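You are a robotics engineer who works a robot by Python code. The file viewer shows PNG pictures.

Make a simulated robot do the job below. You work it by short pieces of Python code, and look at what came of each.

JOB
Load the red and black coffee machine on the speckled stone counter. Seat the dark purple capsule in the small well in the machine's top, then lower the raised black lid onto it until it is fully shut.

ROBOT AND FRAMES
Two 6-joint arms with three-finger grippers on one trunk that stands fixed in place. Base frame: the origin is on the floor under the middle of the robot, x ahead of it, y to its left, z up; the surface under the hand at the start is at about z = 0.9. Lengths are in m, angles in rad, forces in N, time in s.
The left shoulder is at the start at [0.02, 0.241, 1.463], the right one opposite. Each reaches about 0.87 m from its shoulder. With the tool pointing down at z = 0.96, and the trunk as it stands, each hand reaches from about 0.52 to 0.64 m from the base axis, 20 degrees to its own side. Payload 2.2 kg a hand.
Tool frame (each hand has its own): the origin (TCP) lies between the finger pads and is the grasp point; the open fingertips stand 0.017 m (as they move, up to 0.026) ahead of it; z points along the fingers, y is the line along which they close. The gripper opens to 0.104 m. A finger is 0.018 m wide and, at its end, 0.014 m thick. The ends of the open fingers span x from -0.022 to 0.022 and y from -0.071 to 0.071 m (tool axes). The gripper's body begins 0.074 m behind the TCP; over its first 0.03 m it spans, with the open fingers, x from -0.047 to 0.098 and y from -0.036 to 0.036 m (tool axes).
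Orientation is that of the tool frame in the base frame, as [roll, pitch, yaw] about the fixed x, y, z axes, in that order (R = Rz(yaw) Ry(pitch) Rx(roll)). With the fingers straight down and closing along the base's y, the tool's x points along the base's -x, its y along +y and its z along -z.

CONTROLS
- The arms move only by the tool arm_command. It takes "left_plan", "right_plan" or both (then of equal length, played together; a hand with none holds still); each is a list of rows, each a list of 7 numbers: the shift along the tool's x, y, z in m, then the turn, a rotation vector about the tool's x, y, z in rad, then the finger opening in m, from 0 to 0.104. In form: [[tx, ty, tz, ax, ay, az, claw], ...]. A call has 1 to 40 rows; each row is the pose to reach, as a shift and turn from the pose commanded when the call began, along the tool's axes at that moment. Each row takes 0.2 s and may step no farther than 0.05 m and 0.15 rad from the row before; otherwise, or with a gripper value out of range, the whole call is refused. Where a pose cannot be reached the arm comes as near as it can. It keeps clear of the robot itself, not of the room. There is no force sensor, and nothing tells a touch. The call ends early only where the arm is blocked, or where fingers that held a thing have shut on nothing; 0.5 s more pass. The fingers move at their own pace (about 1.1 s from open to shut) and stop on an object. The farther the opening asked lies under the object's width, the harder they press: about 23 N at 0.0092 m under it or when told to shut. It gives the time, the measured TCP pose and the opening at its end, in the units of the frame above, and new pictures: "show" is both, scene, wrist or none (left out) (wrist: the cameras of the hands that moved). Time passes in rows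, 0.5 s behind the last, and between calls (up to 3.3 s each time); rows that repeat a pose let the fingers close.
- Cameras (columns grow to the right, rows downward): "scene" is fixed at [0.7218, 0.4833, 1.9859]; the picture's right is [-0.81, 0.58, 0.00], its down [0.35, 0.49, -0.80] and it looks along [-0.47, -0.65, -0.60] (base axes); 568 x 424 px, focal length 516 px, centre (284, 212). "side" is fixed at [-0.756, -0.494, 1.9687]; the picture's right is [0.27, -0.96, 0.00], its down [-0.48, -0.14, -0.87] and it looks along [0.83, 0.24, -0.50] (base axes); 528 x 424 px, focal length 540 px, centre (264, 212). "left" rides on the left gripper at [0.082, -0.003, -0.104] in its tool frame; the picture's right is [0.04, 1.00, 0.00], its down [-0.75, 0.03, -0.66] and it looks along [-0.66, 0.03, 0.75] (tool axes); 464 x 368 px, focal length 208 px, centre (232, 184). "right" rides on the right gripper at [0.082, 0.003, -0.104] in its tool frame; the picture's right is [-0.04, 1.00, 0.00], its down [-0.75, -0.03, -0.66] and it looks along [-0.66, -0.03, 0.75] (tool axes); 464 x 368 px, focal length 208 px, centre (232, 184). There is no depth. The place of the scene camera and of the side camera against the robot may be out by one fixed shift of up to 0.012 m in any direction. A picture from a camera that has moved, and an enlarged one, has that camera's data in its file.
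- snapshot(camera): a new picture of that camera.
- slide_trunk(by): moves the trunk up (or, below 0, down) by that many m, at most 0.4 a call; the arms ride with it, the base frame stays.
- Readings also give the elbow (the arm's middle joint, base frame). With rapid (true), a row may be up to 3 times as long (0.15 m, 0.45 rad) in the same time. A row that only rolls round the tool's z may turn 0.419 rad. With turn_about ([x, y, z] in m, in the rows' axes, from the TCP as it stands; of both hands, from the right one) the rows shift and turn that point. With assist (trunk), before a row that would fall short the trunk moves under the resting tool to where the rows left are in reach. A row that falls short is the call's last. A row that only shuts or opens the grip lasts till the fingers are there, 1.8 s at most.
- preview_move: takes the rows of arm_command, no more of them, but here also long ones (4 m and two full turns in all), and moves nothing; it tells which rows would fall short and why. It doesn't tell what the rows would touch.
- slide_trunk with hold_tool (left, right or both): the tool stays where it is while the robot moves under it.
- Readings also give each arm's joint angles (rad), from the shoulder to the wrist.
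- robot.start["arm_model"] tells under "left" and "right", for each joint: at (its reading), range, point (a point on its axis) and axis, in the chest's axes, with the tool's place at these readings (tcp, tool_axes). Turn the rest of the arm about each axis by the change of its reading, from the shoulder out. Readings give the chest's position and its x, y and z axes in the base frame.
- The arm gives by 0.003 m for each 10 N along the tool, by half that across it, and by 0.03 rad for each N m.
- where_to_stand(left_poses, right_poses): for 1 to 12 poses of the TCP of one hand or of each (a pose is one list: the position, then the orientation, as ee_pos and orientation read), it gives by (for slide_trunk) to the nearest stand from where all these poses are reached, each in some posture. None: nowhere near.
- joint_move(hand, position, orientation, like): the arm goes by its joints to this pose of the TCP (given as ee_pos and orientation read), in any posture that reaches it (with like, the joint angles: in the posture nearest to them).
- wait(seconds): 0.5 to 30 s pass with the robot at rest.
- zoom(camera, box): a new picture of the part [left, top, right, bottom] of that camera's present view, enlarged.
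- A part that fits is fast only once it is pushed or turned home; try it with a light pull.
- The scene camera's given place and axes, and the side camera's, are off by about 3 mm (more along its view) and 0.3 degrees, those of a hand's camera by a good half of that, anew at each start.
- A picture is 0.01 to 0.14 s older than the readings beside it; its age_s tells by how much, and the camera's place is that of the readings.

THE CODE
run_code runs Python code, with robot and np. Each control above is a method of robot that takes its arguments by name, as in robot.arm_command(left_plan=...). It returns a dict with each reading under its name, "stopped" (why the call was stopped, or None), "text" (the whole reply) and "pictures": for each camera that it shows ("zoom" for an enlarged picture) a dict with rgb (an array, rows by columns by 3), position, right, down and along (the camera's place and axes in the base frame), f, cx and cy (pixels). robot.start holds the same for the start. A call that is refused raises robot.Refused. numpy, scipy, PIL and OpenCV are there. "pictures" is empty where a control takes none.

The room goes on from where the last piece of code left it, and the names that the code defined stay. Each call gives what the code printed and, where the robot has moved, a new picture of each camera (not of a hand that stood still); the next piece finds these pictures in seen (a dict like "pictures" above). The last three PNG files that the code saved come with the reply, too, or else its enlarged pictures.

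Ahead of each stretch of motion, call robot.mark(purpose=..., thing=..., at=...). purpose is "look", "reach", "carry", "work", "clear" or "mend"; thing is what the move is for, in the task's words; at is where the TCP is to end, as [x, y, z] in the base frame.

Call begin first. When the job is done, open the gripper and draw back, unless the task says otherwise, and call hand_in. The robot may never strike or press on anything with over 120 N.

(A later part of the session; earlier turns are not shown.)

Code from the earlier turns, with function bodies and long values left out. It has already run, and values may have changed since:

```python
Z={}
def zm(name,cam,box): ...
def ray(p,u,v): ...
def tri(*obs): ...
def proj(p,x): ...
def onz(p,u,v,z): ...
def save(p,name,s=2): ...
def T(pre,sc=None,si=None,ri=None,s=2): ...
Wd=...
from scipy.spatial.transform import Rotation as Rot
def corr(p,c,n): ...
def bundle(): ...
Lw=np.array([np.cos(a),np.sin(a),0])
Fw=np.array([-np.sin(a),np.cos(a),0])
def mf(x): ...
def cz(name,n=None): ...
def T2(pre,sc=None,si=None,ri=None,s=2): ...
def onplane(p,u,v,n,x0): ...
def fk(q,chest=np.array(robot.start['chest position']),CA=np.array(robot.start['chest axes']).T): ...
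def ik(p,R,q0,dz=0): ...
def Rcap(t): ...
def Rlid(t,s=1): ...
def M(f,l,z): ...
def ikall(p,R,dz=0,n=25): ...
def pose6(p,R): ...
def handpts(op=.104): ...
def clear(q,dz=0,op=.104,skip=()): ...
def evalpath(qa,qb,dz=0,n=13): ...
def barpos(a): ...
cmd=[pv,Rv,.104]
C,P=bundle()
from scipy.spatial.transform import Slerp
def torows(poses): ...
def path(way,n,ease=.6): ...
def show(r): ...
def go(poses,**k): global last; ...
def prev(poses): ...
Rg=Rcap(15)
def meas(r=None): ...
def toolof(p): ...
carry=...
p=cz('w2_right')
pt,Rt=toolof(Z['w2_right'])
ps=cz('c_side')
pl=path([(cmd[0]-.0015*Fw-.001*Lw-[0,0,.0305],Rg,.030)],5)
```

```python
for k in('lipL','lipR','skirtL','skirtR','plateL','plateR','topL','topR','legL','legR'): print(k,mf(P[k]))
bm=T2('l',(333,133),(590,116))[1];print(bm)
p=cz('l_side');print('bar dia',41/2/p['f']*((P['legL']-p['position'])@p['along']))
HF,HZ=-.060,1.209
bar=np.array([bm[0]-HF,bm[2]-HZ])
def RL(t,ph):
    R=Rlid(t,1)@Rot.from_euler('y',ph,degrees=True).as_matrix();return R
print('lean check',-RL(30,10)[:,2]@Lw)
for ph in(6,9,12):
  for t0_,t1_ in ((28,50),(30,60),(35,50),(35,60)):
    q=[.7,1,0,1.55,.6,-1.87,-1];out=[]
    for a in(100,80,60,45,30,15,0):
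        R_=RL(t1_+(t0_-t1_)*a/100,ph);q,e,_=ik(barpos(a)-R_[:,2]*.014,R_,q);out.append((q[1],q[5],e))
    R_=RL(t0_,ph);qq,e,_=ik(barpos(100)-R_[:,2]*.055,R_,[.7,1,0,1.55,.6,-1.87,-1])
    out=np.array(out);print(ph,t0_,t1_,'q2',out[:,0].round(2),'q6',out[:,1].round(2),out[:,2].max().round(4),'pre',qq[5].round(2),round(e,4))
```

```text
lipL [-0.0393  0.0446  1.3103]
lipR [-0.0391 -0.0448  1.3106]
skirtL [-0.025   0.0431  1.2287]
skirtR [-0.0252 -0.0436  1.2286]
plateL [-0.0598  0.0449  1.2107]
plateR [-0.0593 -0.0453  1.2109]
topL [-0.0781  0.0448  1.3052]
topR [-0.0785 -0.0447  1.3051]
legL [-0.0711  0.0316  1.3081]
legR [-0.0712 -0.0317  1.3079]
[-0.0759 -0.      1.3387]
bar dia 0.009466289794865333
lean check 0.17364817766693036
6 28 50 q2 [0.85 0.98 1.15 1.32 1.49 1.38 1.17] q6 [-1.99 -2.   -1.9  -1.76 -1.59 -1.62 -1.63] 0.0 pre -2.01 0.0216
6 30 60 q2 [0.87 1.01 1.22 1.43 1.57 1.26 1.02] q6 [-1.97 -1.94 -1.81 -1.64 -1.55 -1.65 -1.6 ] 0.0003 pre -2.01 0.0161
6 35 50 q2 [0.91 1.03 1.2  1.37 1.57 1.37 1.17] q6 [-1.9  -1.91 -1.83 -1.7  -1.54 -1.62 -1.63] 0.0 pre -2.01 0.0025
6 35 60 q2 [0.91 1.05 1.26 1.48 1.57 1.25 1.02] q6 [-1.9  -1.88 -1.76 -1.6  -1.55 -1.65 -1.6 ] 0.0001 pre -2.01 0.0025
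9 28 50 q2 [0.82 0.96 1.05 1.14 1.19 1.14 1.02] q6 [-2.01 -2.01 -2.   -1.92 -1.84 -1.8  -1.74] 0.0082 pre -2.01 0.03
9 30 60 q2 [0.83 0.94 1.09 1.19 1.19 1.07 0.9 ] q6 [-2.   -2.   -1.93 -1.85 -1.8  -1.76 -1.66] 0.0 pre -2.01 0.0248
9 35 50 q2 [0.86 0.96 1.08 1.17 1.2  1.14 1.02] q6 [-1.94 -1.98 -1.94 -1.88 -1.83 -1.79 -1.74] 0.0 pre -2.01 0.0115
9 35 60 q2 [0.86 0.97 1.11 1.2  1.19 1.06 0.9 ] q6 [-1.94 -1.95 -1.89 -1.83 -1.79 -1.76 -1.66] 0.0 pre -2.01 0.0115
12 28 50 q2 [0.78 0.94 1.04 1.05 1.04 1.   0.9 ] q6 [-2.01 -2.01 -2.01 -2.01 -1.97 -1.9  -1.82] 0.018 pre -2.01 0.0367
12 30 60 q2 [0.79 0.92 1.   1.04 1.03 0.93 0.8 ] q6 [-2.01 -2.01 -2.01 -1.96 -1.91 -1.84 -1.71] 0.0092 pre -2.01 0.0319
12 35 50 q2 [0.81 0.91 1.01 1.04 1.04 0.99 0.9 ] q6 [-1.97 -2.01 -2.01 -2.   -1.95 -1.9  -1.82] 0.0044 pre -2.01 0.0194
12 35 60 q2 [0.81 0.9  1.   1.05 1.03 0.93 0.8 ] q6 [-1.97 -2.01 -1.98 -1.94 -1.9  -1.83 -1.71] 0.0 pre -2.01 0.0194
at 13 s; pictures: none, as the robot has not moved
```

```python
def lidpose(a,o,dep=.014):
    R_=RL(60+(38-60)*a/100,np.interp(a,[0,50,100],[8,8,6]));return (barpos(a)-R_[:,2]*dep+.001*Lw,R_,o)
keep=list(cmd)
Rh=lidpose(100,.024)[1];pre=lidpose(100,.024,.046)
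SL=Slerp([0,1],Rot.from_matrix([Rg,Rh]));print(Rot.from_matrix(Rh@Rg.T).magnitude(),mf(pre[0]))
def tohandle():
    return path([(M(.014,0,1.25),Rg,.05),(M(.028,0,1.30),SL(.3).as_matrix(),.042),(M(.012,.002,1.355),SL(.72).as_matrix(),.03),pre],18,ease=.3)
cmd[2]=.05
pl=tohandle();q=last['right_joint angles'];Rp=Rg
def handgeo(o):
    h=o/2;L=[]
    for x in(-.024,0,.024):
        for y,z in((h,.026),(h+.015,.026),(h+.02,-.005),(h+.027,-.035),(.037,-.075),(.037,-.12)): L+=[(x,y,z),(x*.45 if z>-.07 else x,-y,z)]
    for y in(-.02,.02): L+=[(.1,y,-.09),(.1,y,-.13),(-.048,y,-.085),(-.048,y,-.125)]
    return np.array(L)
dl=np.array([np.cos(np.radians(100)),np.sin(np.radians(100))]);nl=np.array([-dl[1],dl[0]])
def lidclear(p_,R_,o):
    b=9
    for h in handgeo(o):
        m=mf(p_+R_@h);r=np.array([m[0]-HF,m[2]-HZ]);x=np.array([r@dl,m[1],r@nl])
        for lo,hi in(([0,-.045,-.039],[.098,.045,.003]),([.09,-.037,-.012],[.136,.037,-.002])):
            b=min(b,np.linalg.norm(np.maximum(0,np.maximum(lo-x,x-hi))))
    return round(b,3)
for p_,R_,o in pl:
    q,e,_=ik(p_,R_,q);print(mf(p_),q.round(2),round(e,4),round(Rot.from_matrix(R_@Rp.T).magnitude(),3),lidclear(p_,R_,o),clear(q,0,o,('lid','head','body')));Rp=R_
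arc=[lidpose(a,.024) for a in np.linspace(100,0,15)]
for p_,R_,o in arc:
    q,e,_=ik(p_,R_,q);print(mf(p_),q.round(2),round(e,4),clear(q,0,o,('lid','head','body')))
prev(pl+arc);cmd[:]=keep
```

```text
1.5926456872328207 [-0.0477  0.0058  1.3748]
[ 0.0096 -0.0004  1.2327] [ 0.37  1.06  0.    1.7   0.9  -1.83  0.84] 0.0 0.0 0.002 (np.float64(0.058), 'fore', 'juicer')
[ 0.014  -0.      1.2502] [ 0.39  1.08  0.    1.72  0.92 -1.87  0.85] 0.0 0.001 0.008 (np.float64(0.058), 'fore', 'juicer')
[0.0178 0.     1.2625] [ 0.42  1.08  0.    1.75  0.9  -1.91  0.78] 0.0 0.087 0.016 (np.float64(0.062), 'fore', 'juicer')
[ 0.0215 -0.      1.2731] [ 0.44  1.07  0.    1.77  0.88 -1.96  0.69] 0.0 0.094 0.023 (np.float64(0.066), 'fore', 'juicer')
[ 0.0249 -0.      1.2825] [ 0.46  1.06  0.    1.8   0.85 -1.99  0.6 ] 0.0 0.1 0.028 (np.float64(0.068), 'fore', 'juicer')
[ 0.0273 -0.      1.2916] [ 0.46  1.07  0.    1.83  0.84 -2.01  0.51] 0.0025 0.105 0.029 (np.float64(0.069), 'fore', 'juicer')
[0.028  0.     1.3017] [ 0.46  1.09  0.    1.85  0.83 -2.01  0.42] 0.0065 0.111 0.029 (np.float64(0.068), 'fore', 'juicer')
[0.0271 0.0001 1.313 ] [ 0.46  1.11  0.    1.88  0.82 -2.01  0.31] 0.0102 0.122 0.028 (np.float64(0.068), 'fore', 'juicer')
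[0.025  0.0004 1.3245] [ 0.47  1.12  0.    1.89  0.8  -2.01  0.19] 0.0133 0.124 0.026 (np.float64(0.068), 'fore', 'juicer')
[0.0218 0.0008 1.3356] [ 0.48  1.12  0.    1.91  0.78 -2.01  0.06] 0.0154 0.124 0.027 (np.float64(0.068), 'fore', 'juicer')
[0.0179 0.0013 1.3453] [ 0.5   1.12  0.    1.91  0.75 -2.01 -0.08] 0.0163 0.122 0.032 (np.float64(0.068), 'fore', 'juicer')
[0.0135 0.0018 1.353 ] [ 0.52  1.11  0.    1.91  0.71 -2.01 -0.21] 0.0156 0.119 0.036 (np.float64(0.069), 'fore', 'juicer')
[0.0079 0.0024 1.3588] [ 0.54  1.09  0.    1.91  0.66 -2.01 -0.34] 0.0141 0.1 0.038 (np.float64(0.07), 'fore', 'juicer')
[-0.0011  0.003   1.3637] [ 0.57  1.05  0.    1.88  0.6  -2.01 -0.47] 0.0119 0.089 0.034 (np.float64(0.071), 'fore', 'juicer')
[-0.0122  0.0037  1.3678] [ 0.61  1.01  0.    1.85  0.53 -2.01 -0.61] 0.0083 0.083 0.027 (np.float64(0.074), 'fore', 'juicer')
[-0.0243  0.0044  1.371 ] [ 0.66  0.96  0.    1.8   0.46 -2.01 -0.75] 0.0032 0.077 0.023 (np.float64(0.08), 'fore', 'juicer')
[-0.0364  0.0051  1.3733] [ 0.69  0.94  0.    1.76  0.42 -1.99 -0.86] 0.0 0.071 0.017 (np.float64(0.077), 'hand', 'shelf')
[-0.0477  0.0058  1.3748] [ 0.71  0.93  0.    1.73  0.4  -1.95 -0.95] 0.0 0.064 0.016 (np.float64(0.069), 'hand', 'shelf')
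[-0.0673  0.0025  1.3497] [ 0.67  0.92  0.    1.66  0.39 -1.86 -0.95] 0.0 (np.float64(0.08), 'fore', 'juicer')
[-0.0508  0.0025  1.3504] [ 0.61  0.96  0.    1.75  0.42 -1.87 -0.88] 0.0 (np.float64(0.077), 'fore', 'juicer')
[-0.0343  0.0026  1.3491] [ 0.54  1.01  0.    1.84  0.45 -1.87 -0.8 ] 0.0 (np.float64(0.076), 'fore', 'juicer')
[-0.018   0.0027  1.3458] [ 0.47  1.05  0.    1.92  0.48 -1.87 -0.72] 0.0 (np.float64(0.076), 'fore', 'juicer')
[-0.0022  0.0027  1.3405] [ 0.4   1.1   0.    2.    0.5  -1.85 -0.63] 0.0 (np.float64(0.078), 'fore', 'juicer')
[0.0128 0.0028 1.3333] [ 0.32  1.15  0.    2.07  0.51 -1.83 -0.54] 0.0 (np.float64(0.082), 'fore', 'juicer')
[0.0268 0.0029 1.3243] [ 0.24  1.19  0.    2.13  0.51 -1.81 -0.45] 0.0 (np.float64(0.088), 'fore', 'juicer')
[0.0396 0.0029 1.3136] [ 0.16  1.23  0.    2.19  0.49 -1.79 -0.37] 0.0 (np.float64(0.094), 'fore', 'juicer')
[0.051  0.0029 1.3015] [ 0.08  1.26  0.    2.24  0.46 -1.77 -0.29] 0.0 (np.float64(0.099), 'fore', 'juicer')
[0.0609 0.0029 1.2881] [ 0.01  1.26  0.    2.28  0.4  -1.76 -0.23] 0.0 (np.float64(0.106), 'fore', 'juicer')
[0.0691 0.0029 1.2736] [-0.04  1.22  0.    2.3   0.31 -1.75 -0.21] 0.0 (np.float64(0.114), 'fore', 'juicer')
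[0.0754 0.0029 1.2582] [-0.09  1.16  0.    2.32  0.21 -1.74 -0.22] 0.0 (np.float64(0.125), 'fore', 'juicer')
[0.0798 0.0029 1.2421] [-0.13  1.09  0.    2.32  0.1  -1.73 -0.25] 0.0 (np.float64(0.137), 'fore', 'juicer')
[0.0821 0.0029 1.2257] [-0.17  1.01  0.    2.31 -0.01 -1.69 -0.28] 0.0 (np.float64(0.145), 'hand', 'juicer')
[0.0825 0.0029 1.2091] [-0.19  0.93  0.    2.29 -0.11 -1.65 -0.32] 0.0 (np.float64(0.146), 'hand', 'juicer')
right hand would fall short: row 7, 8, 9, 10, 11, 12, 13, 14, 15, 16 (row 7: joint 5 at its end (1 is at the shoulder); short by 0.011 m and 0.105 rad; another posture of the arm reaches the last pose; with assist the robot looks for a place from which the rows are in reach)
at 13 s; pictures: scene, side
```

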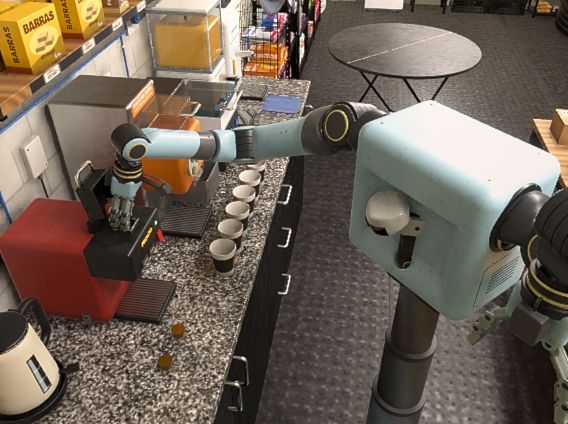

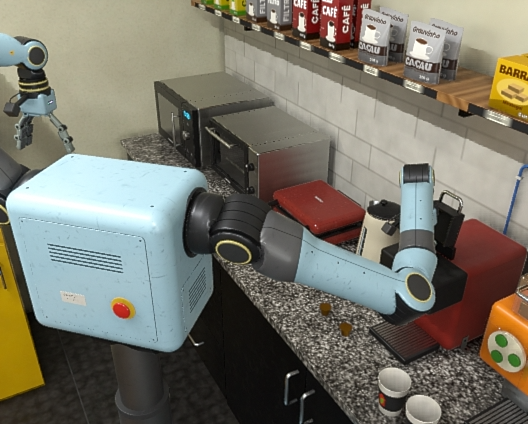

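```python
def RR(t,ph,ro): return RL(t,ph)@Rot.from_euler('z',ro,degrees=True).as_matrix()
print(np.abs(RR(15,0,90)-Rg).max())
def tohandle():
    return path([(M(.011,-.001,1.243),Rg,.046),(M(.025,0,1.295),RR(24,0,63),.042),(M(.008,.002,1.35),RR(35,1,25),.03),pre],16,ease=.3)
keep=list(cmd);cmd[2]=.046
pl=tohandle();q=last['right_joint angles'];Rp=Rg
for p_,R_,o in pl:
    q,e,_=ik(p_,R_,q);print(mf(p_),q.round(2),round(e,4),round(Rot.from_matrix(R_@Rp.T).magnitude(),3),lidclear(p_,R_,o),clear(q,0,o,('lid','head','body')));Rp=R_
prev(pl+arc);cmd[:]=keep
```

```text
1.1102230246251565e-16
[ 0.0091 -0.001   1.2348] [ 0.37  1.07  0.    1.7   0.9  -1.83  0.84] 0.0 0.0 0.001 (np.float64(0.058), 'fore', 'juicer')
[ 0.013  -0.001   1.2507] [ 0.38  1.09  0.    1.73  0.92 -1.85  0.81] 0.0 0.051 0.008 (np.float64(0.057), 'fore', 'juicer')
[ 0.017  -0.0009  1.2632] [ 0.38  1.12  0.    1.77  0.93 -1.85  0.75] 0.0 0.1 0.016 (np.float64(0.058), 'fore', 'juicer')
[ 0.0208 -0.0006  1.274 ] [ 0.36  1.16  0.    1.82  0.94 -1.84  0.68] 0.0 0.108 0.022 (np.float64(0.058), 'fore', 'juicer')
[ 0.0238 -0.0003  1.2841] [ 0.34  1.2   0.    1.86  0.96 -1.81  0.61] 0.0 0.115 0.024 (np.float64(0.058), 'fore', 'juicer')
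[ 0.025  -0.      1.2948] [ 0.32  1.25  0.    1.89  0.98 -1.77  0.53] 0.0 0.121 0.024 (np.float64(0.057), 'fore', 'juicer')
[0.0241 0.0003 1.307 ] [ 0.35  1.24  0.    1.91  0.95 -1.8   0.4 ] 0.0 0.138 0.023 (np.float64(0.06), 'fore', 'juicer')
[0.0217 0.0007 1.3193] [ 0.38  1.23  0.    1.93  0.91 -1.82  0.26] 0.0 0.14 0.021 (np.float64(0.063), 'fore', 'juicer')
[0.0179 0.001  1.331 ] [ 0.4   1.22  0.    1.94  0.87 -1.83  0.12] 0.0 0.14 0.021 (np.float64(0.064), 'fore', 'juicer')
[0.0132 0.0015 1.3414] [ 0.42  1.22  0.    1.94  0.85 -1.83 -0.03] 0.0 0.138 0.027 (np.float64(0.065), 'fore', 'juicer')
[0.008 0.002 1.35 ] [ 0.42  1.23  0.    1.95  0.83 -1.81 -0.16] 0.0 0.134 0.032 (np.float64(0.065), 'fore', 'juicer')
[0.0004 0.0026 1.357 ] [ 0.5   1.15  0.    1.92  0.73 -1.89 -0.34] 0.0 0.104 0.033 (np.float64(0.066), 'fore', 'juicer')
[-0.0105  0.0034  1.363 ] [ 0.57  1.07  0.    1.87  0.64 -1.93 -0.51] 0.0 0.097 0.026 (np.float64(0.068), 'fore', 'juicer')
[-0.023   0.0042  1.3679] [ 0.62  1.01  0.    1.82  0.55 -1.96 -0.68] 0.0 0.09 0.021 (np.float64(0.073), 'fore', 'juicer')
[-0.0357  0.005   1.3718] [ 0.67  0.97  0.    1.78  0.47 -1.96 -0.82] 0.0 0.082 0.016 (np.float64(0.078), 'fore', 'juicer')
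[-0.0477  0.0058  1.3748] [ 0.71  0.93  0.    1.73  0.4  -1.95 -0.95] 0.0 0.073 0.016 (np.float64(0.069), 'hand', 'shelf')
every row is in reach
at 13 s; pictures: scene, side
```

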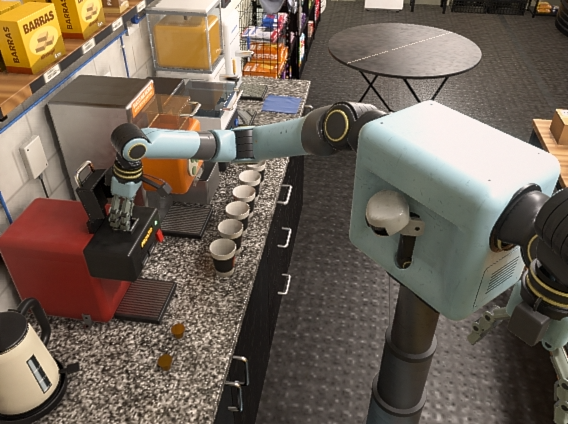

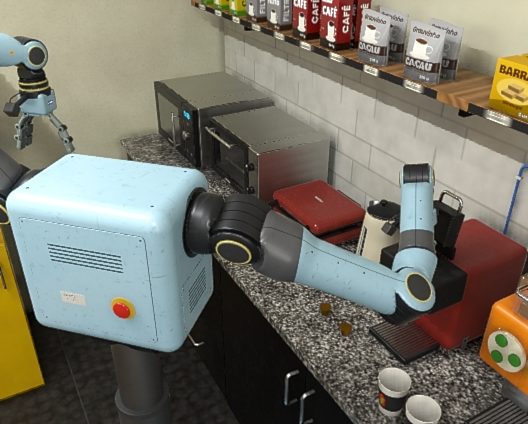

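```python
pd=cmd[0]-[0,0,.0013]
robot.mark(purpose='carry',thing='dark purple capsule',at=list(map(float,pd)))
go([(pd,Rg,.030),(pd,Rg,.046)])
save(zm('w4_right','right',[150,70,314,200]),'a.png')
save(zm('w4_scene','scene',[96,197,156,242]),'b.png')
```

```text
stopped None t 13.3 pos [0.4464, -0.5755, 1.212] mf [ 0.0038 -0.0018  1.212 ] cmd mf [ 0.0045 -0.001   1.2112] [3.141, 0.258, 2.359] open 0.0451 [0.351, 1.033, 0.0, 1.667, 0.862, -1.798, 0.81]
at 13 s; pictures: scene, right, side, a.png, b.png
```

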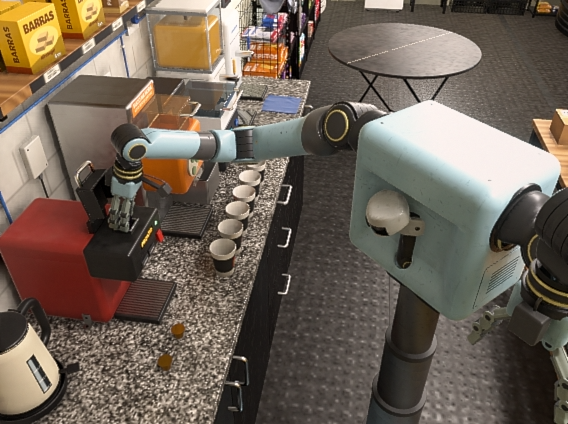

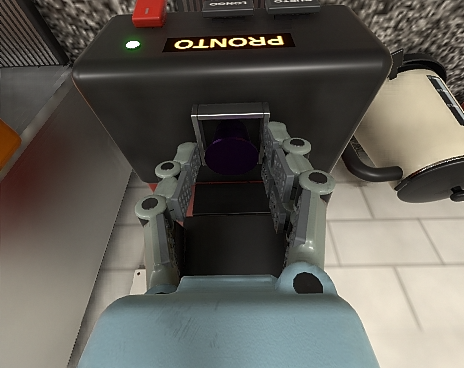

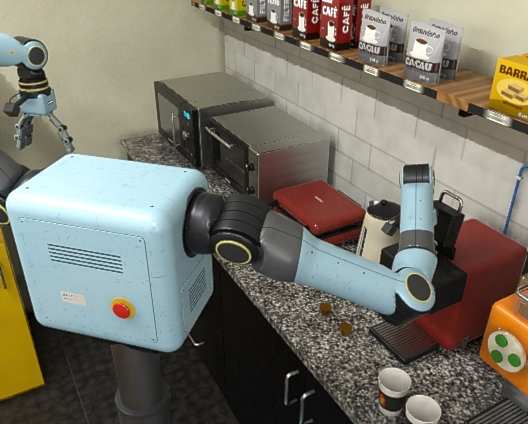

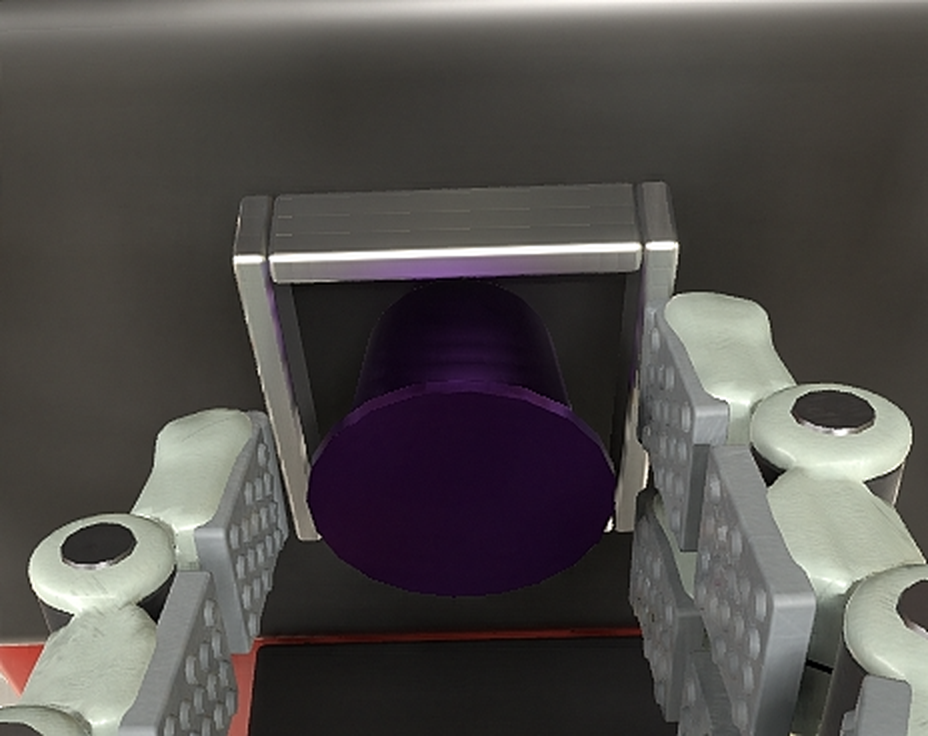

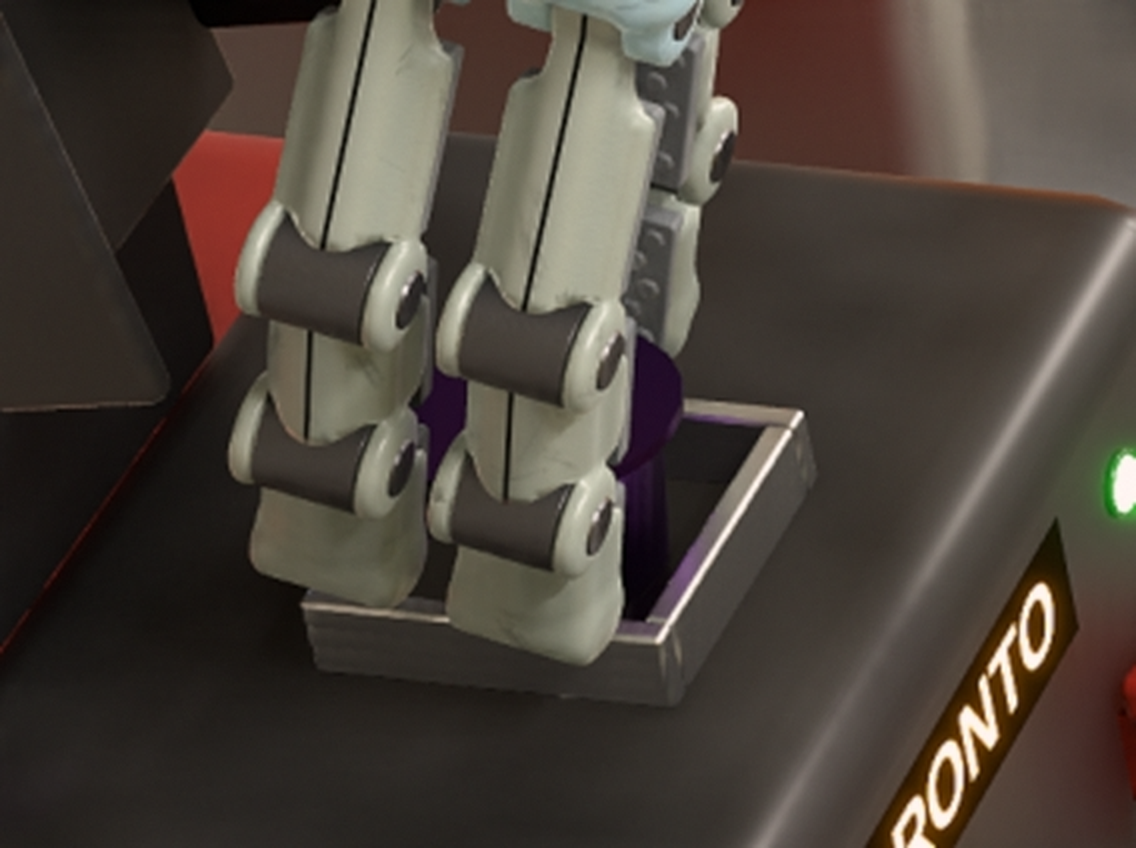

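```python
pl=path([(M(.015,-.001,1.24),Rg,.046),(M(.027,0,1.295),RR(24,0,63),.042),(M(.008,.002,1.35),RR(35,1,25),.03),pre],17,ease=.35)
robot.mark(purpose='reach',thing='raised black lid',at=list(map(float,lidpose(100,.024)[0])))
go(pl)
save(zm('h_right','right',[150,80,314,210]),'a.png')
save(zm('h_scene','scene',[45,135,175,240]),'b.png')
save(zm('h_side','side',[400,160,490,232]),'c.png')
for n in('right','scene','side'): print(n,proj(cz('h_'+n),barpos(100))*2)
```

```text
stopped None t 17.3 pos [0.489, -0.6056, 1.373] mf [-0.0476  0.0071  1.373 ] cmd mf [-0.0477  0.0058  1.3748] [-2.474, -0.085, -2.423] open 0.0245 [0.71, 0.916, 0.0, 1.728, 0.382, -1.958, -0.953]
right [454.4281 312.865 ]
scene [342.7004 264.1406]
side [621.5999 420.2741]
at 17 s; pictures: scene, right, side, a.png, b.png, c.png
```

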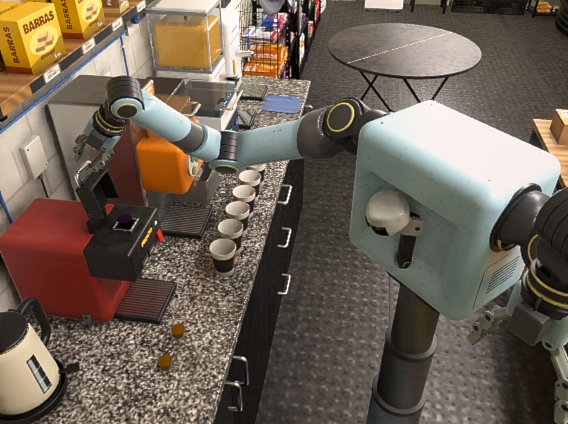

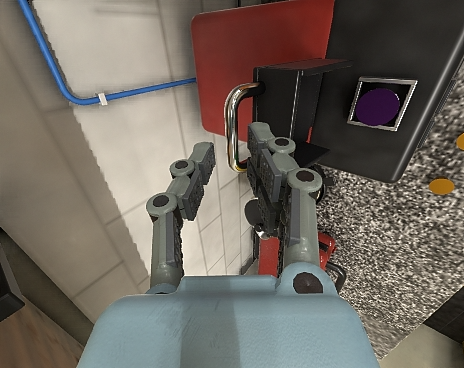

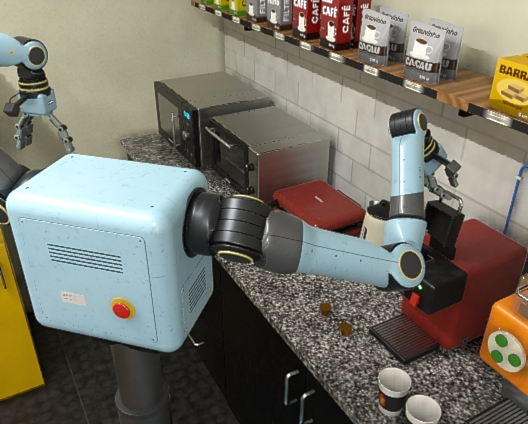

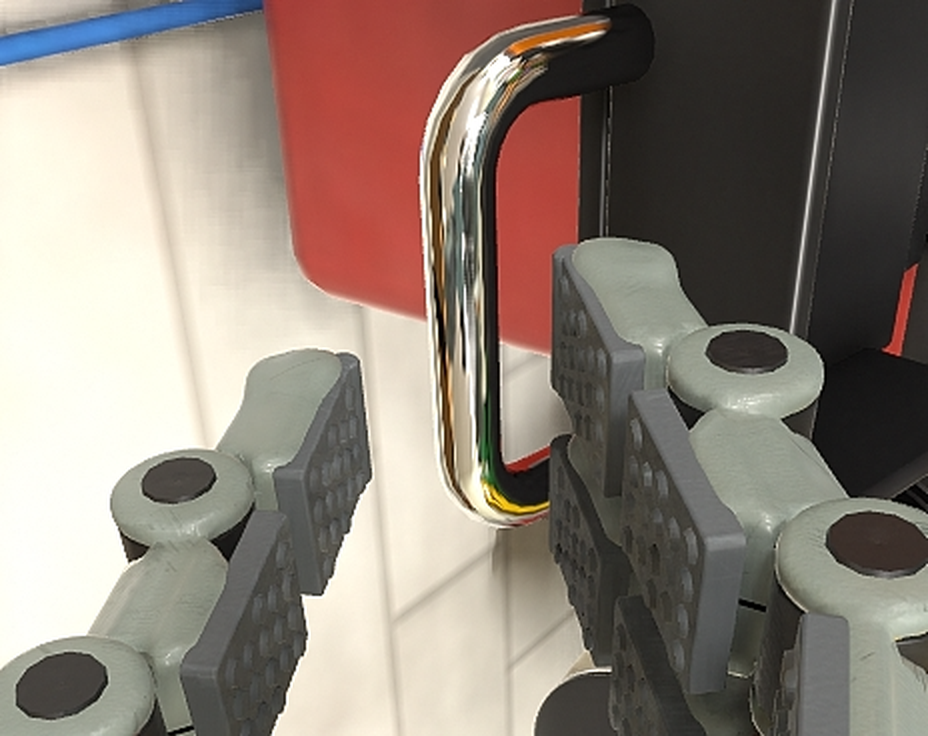

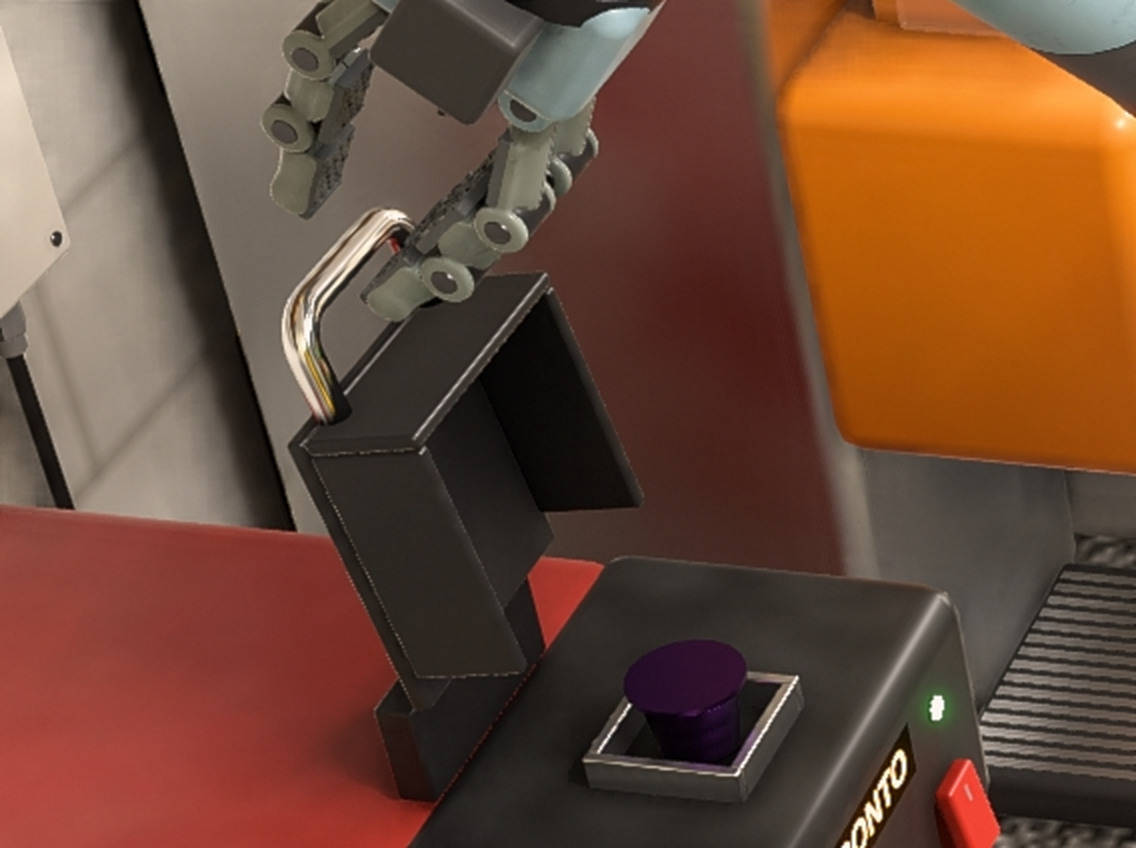

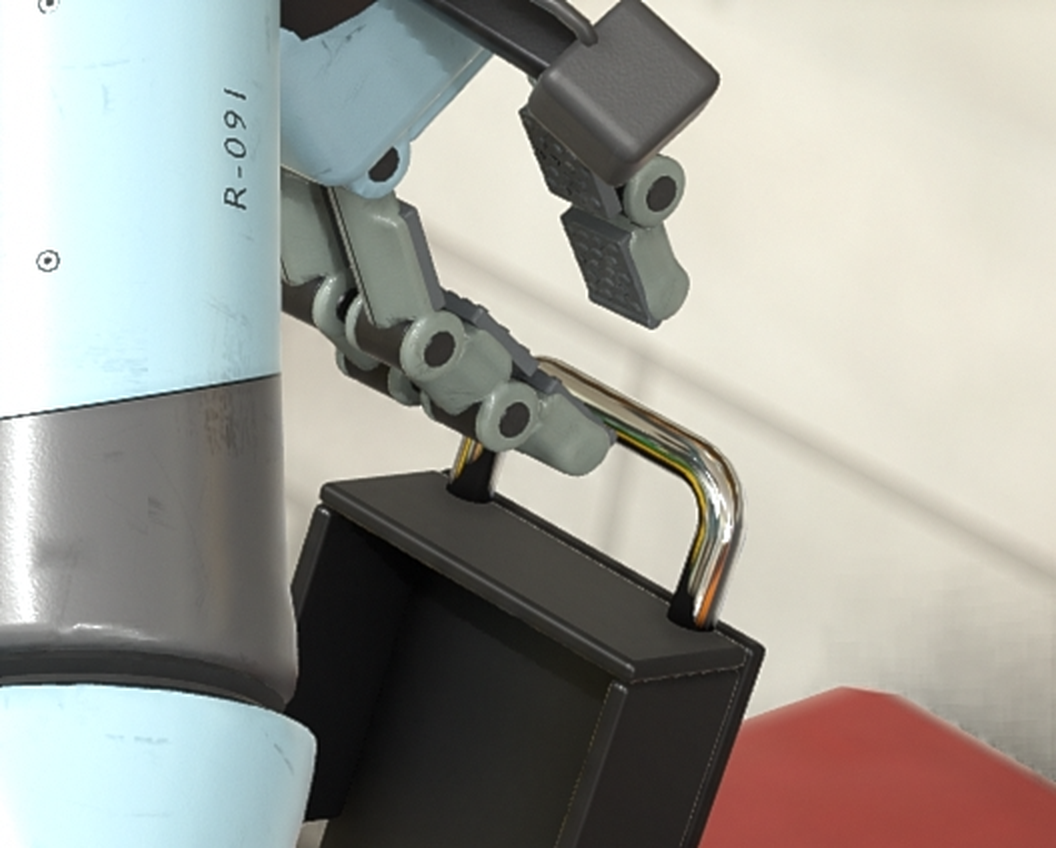

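```python
pg_,Rh,_=lidpose(100,.02)
off=Rh[:,1]*.001-.001*Lw
robot.mark(purpose='reach',thing='raised black lid',at=list(map(float,pg_+off)))
pl=path([(pg_+off,Rh,.02)],4)+[(pg_+off,Rh,.005)]
go(pl)
save(zm('h2_right','right',[150,80,314,210]),'a.png')
save(zm('h2_scene','scene',[45,135,175,240]),'b.png')
save(zm('h2_side','side',[400,160,490,232]),'c.png')
```

```text
stopped None t 19.7 pos [0.4989, -0.6227, 1.3476] mf [-0.0667  0.002   1.3476] cmd mf [-0.0665  0.0015  1.3491] [-2.479, -0.084, -2.428] open 0.0086 [0.67, 0.918, 0.0, 1.665, 0.38, -1.869, -0.953]
at 20 s; pictures: scene, right, side, a.png, b.png, c.png
```

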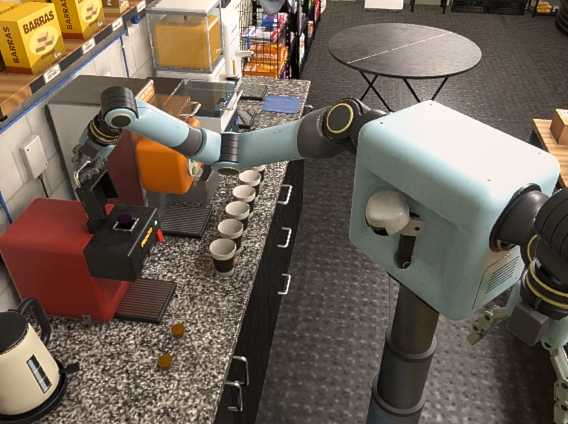

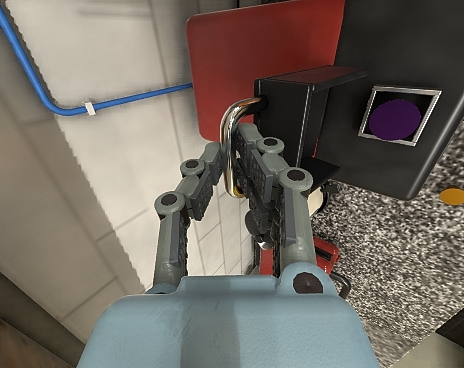

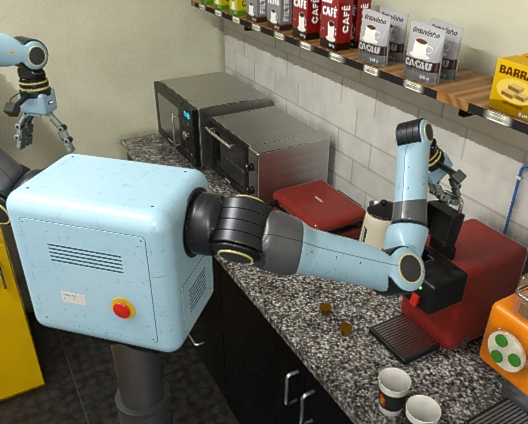

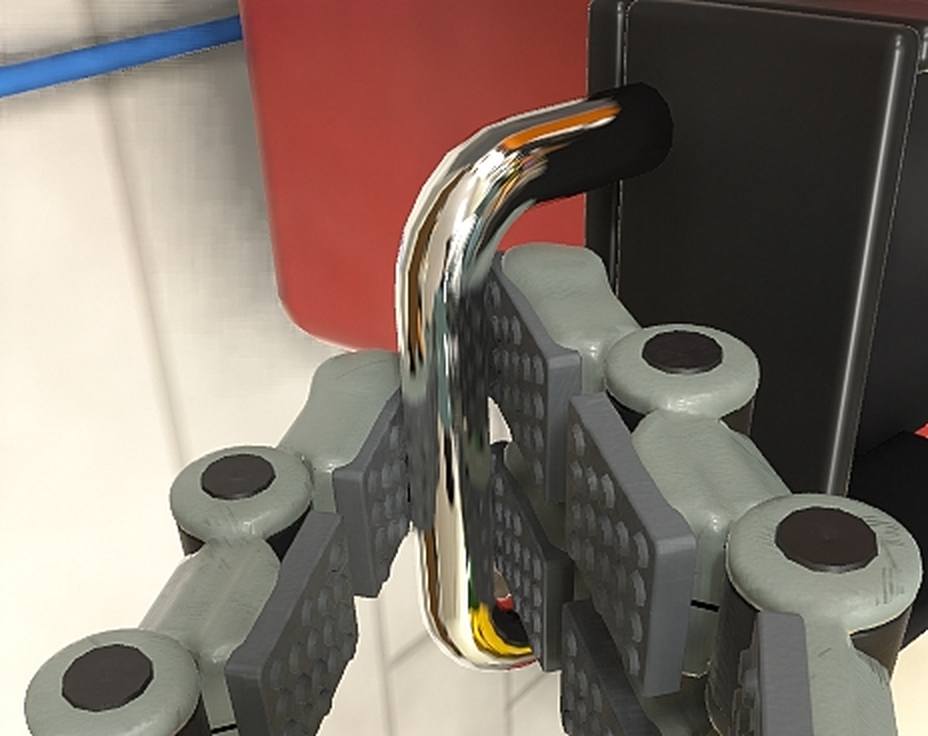

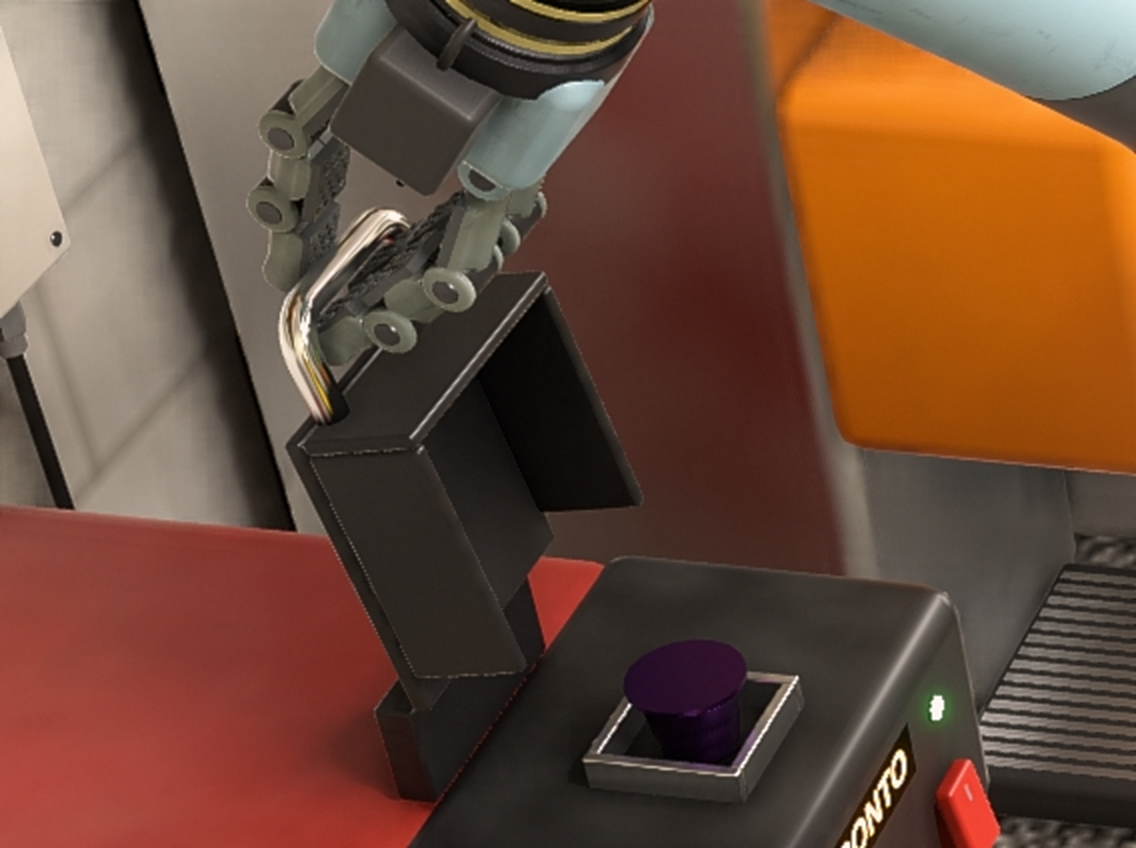

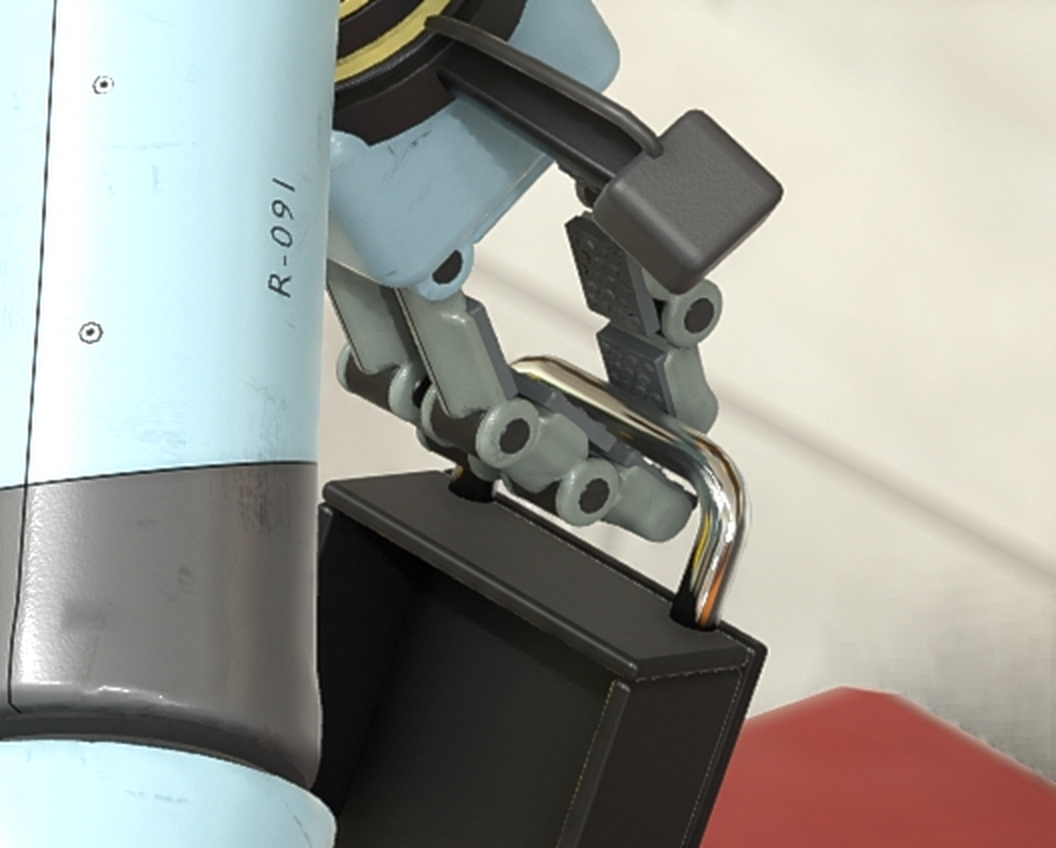

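```python
def lp(a,o=.005):
    p_,R_,o=lidpose(a,o);return (p_+R_[:,1]*.001*max(a,0)/100-.001*Lw,R_,o)
u=np.arange(1,15)/14;u=.4*u+.6*(.5-.5*np.cos(np.pi*u))
robot.mark(purpose='work',thing='raised black lid',at=list(map(float,lp(0)[0])))
go([lp(100-80*a) for a in u])
save(zm('h3_right','right',[150,80,314,210]),'a.png')
save(zm('h3_scene','scene',[70,165,180,247]),'b.png')
save(zm('h3_side','side',[375,205,470,282]),'c.png')
```

```text
stopped None t 23.2 pos [0.3991, -0.5214, 1.2555] mf [0.0755 0.003  1.2555] cmd mf [0.0765 0.0019 1.2549] [-2.166, -0.073, -2.467] open 0.0086 [-0.108, 1.168, 0.0, 2.325, 0.201, -1.735, -0.206]
at 23 s; pictures: scene, right, side, a.png, b.png, c.png
```

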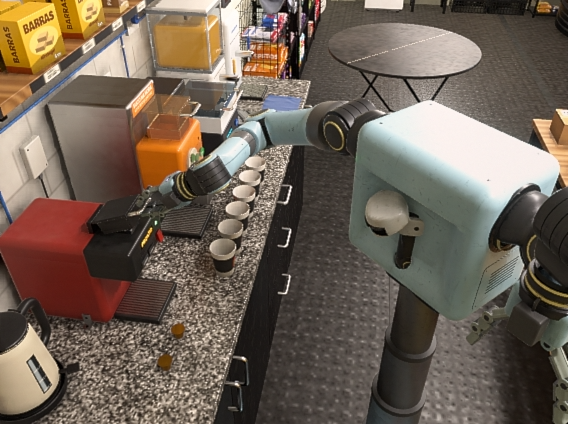

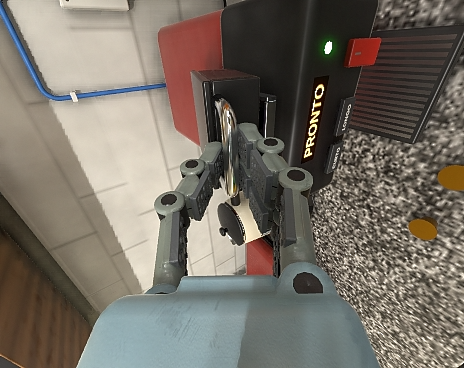

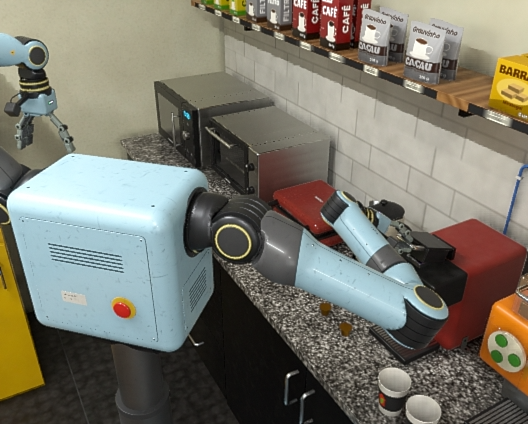

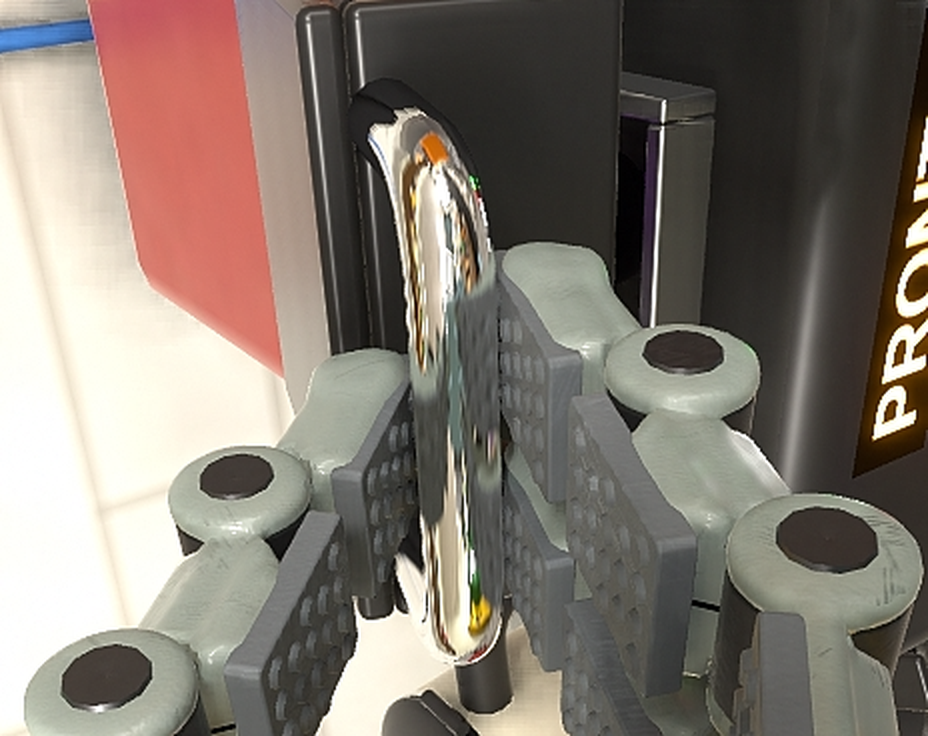

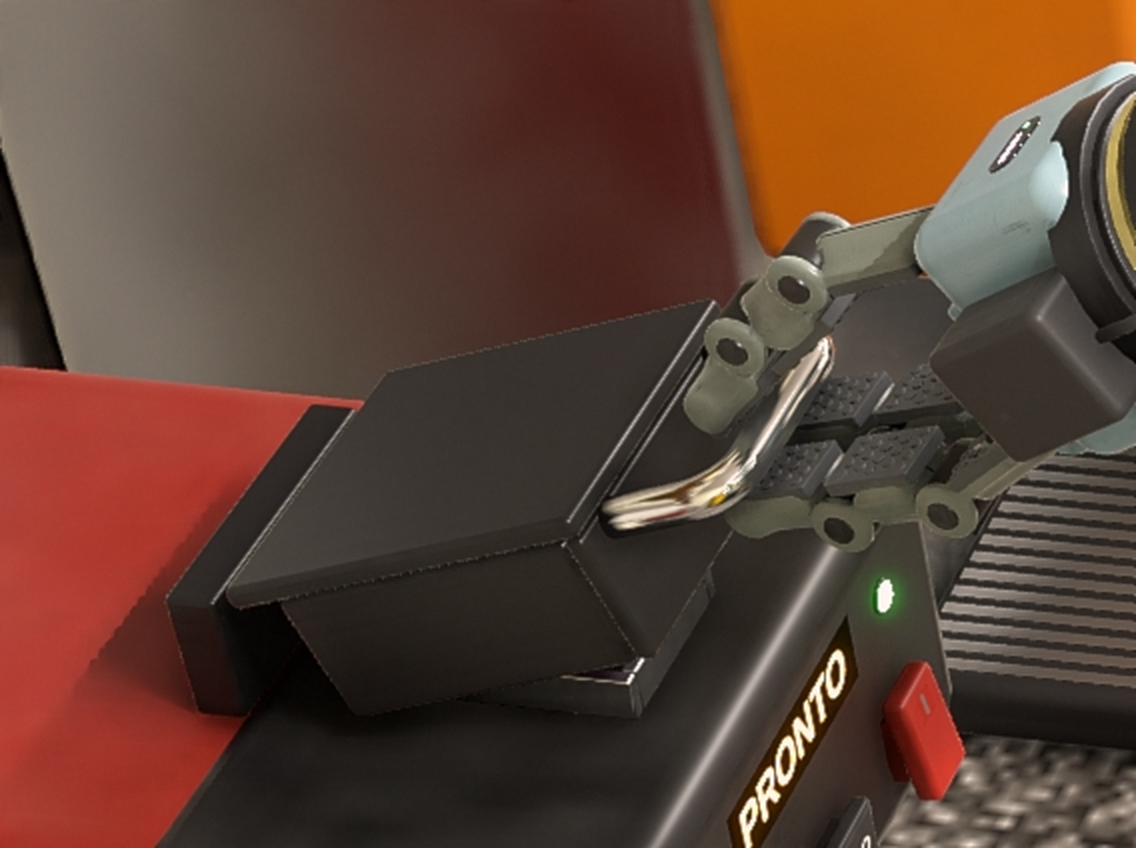

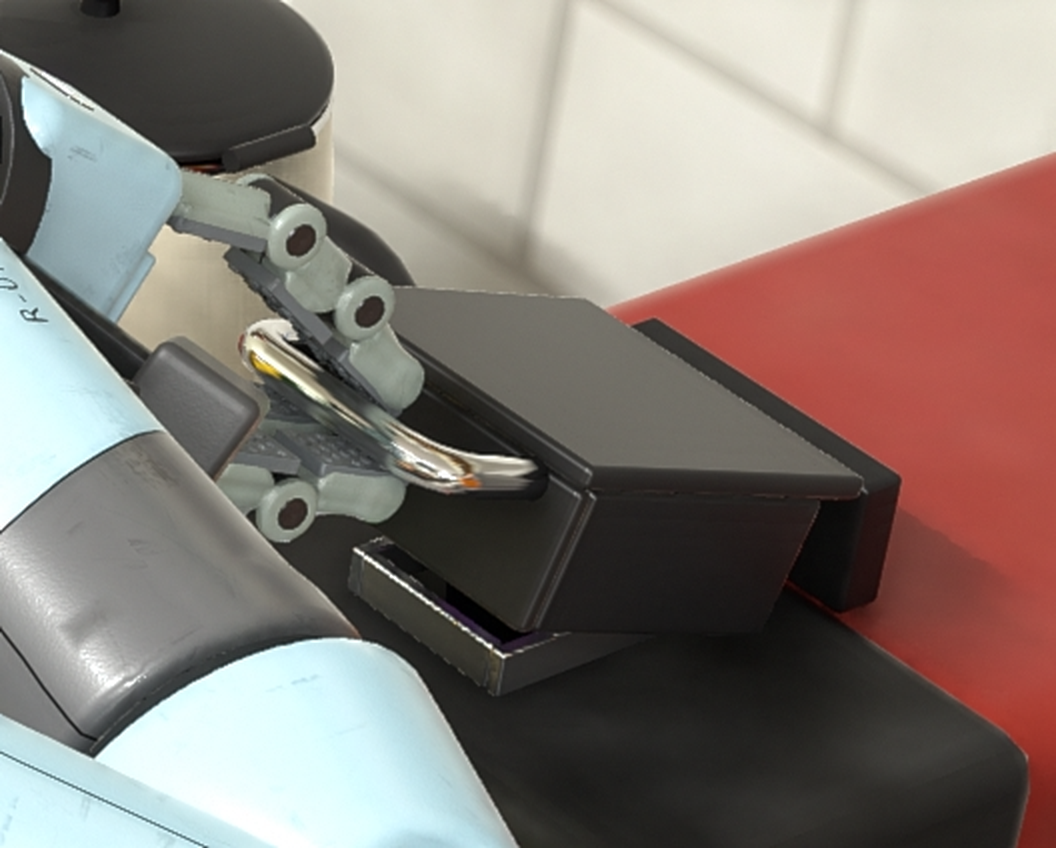

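```python
a=T2('h3',(713,299),(590,466));b=T2('h3',(388,371),(862,477));print(a,b)
d=a[1]-b[1];print(np.degrees(np.arctan2(d[2],d[0])))
r0=mf(P['topR'])[[0,2]]-[HF,HZ];r1=a[1][[0,2]]-[HF,HZ];print(np.linalg.norm(r0),np.linalg.norm(r1),np.degrees(np.arctan2(r0[1],r0[0])),np.degrees(np.arctan2(r1[1],r1[0])))
```

```text
(array([ 0.3983, -0.5869,  1.2452]), array([ 0.0298, -0.0438,  1.2452]), [0.0, 0.0]) (array([ 0.4617, -0.6506,  1.2132]), array([-0.0601, -0.044 ,  1.2132]), [0.0, 0.0])
19.610552683291612
0.09782720813290072 0.09683912813881837 100.90439548449454 21.964671340832243
at 23 s; pictures: none, as the robot has not moved
```

```python
u=np.arange(1,7)/6;u=.4*u+.6*(.5-.5*np.cos(np.pi*u))
pl=[lp(20-21.6*a) for a in u];pl=[(p_-.0007*Fw,R_,o) for p_,R_,o in pl]
robot.mark(purpose='work',thing='raised black lid',at=list(map(float,pl[-1][0])))
go(pl)
save(zm('h4_right','right',[150,40,334,186]),'a.png')
save(zm('h4_scene','scene',[80,185,170,252]),'b.png')
save(zm('h4_side','side',[385,220,465,284]),'c.png')
```

```text
stopped None t 24.9 pos [0.3947, -0.5179, 1.2097] mf [0.0811 0.0024 1.2097] cmd mf [0.0816 0.0019 1.2054] [-2.072, -0.069, -2.472] open 0.0079 [-0.201, 0.927, 0.0, 2.286, -0.134, -1.63, -0.314]
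at 25 s; pictures: scene, right, side, a.png, b.png, c.png
```

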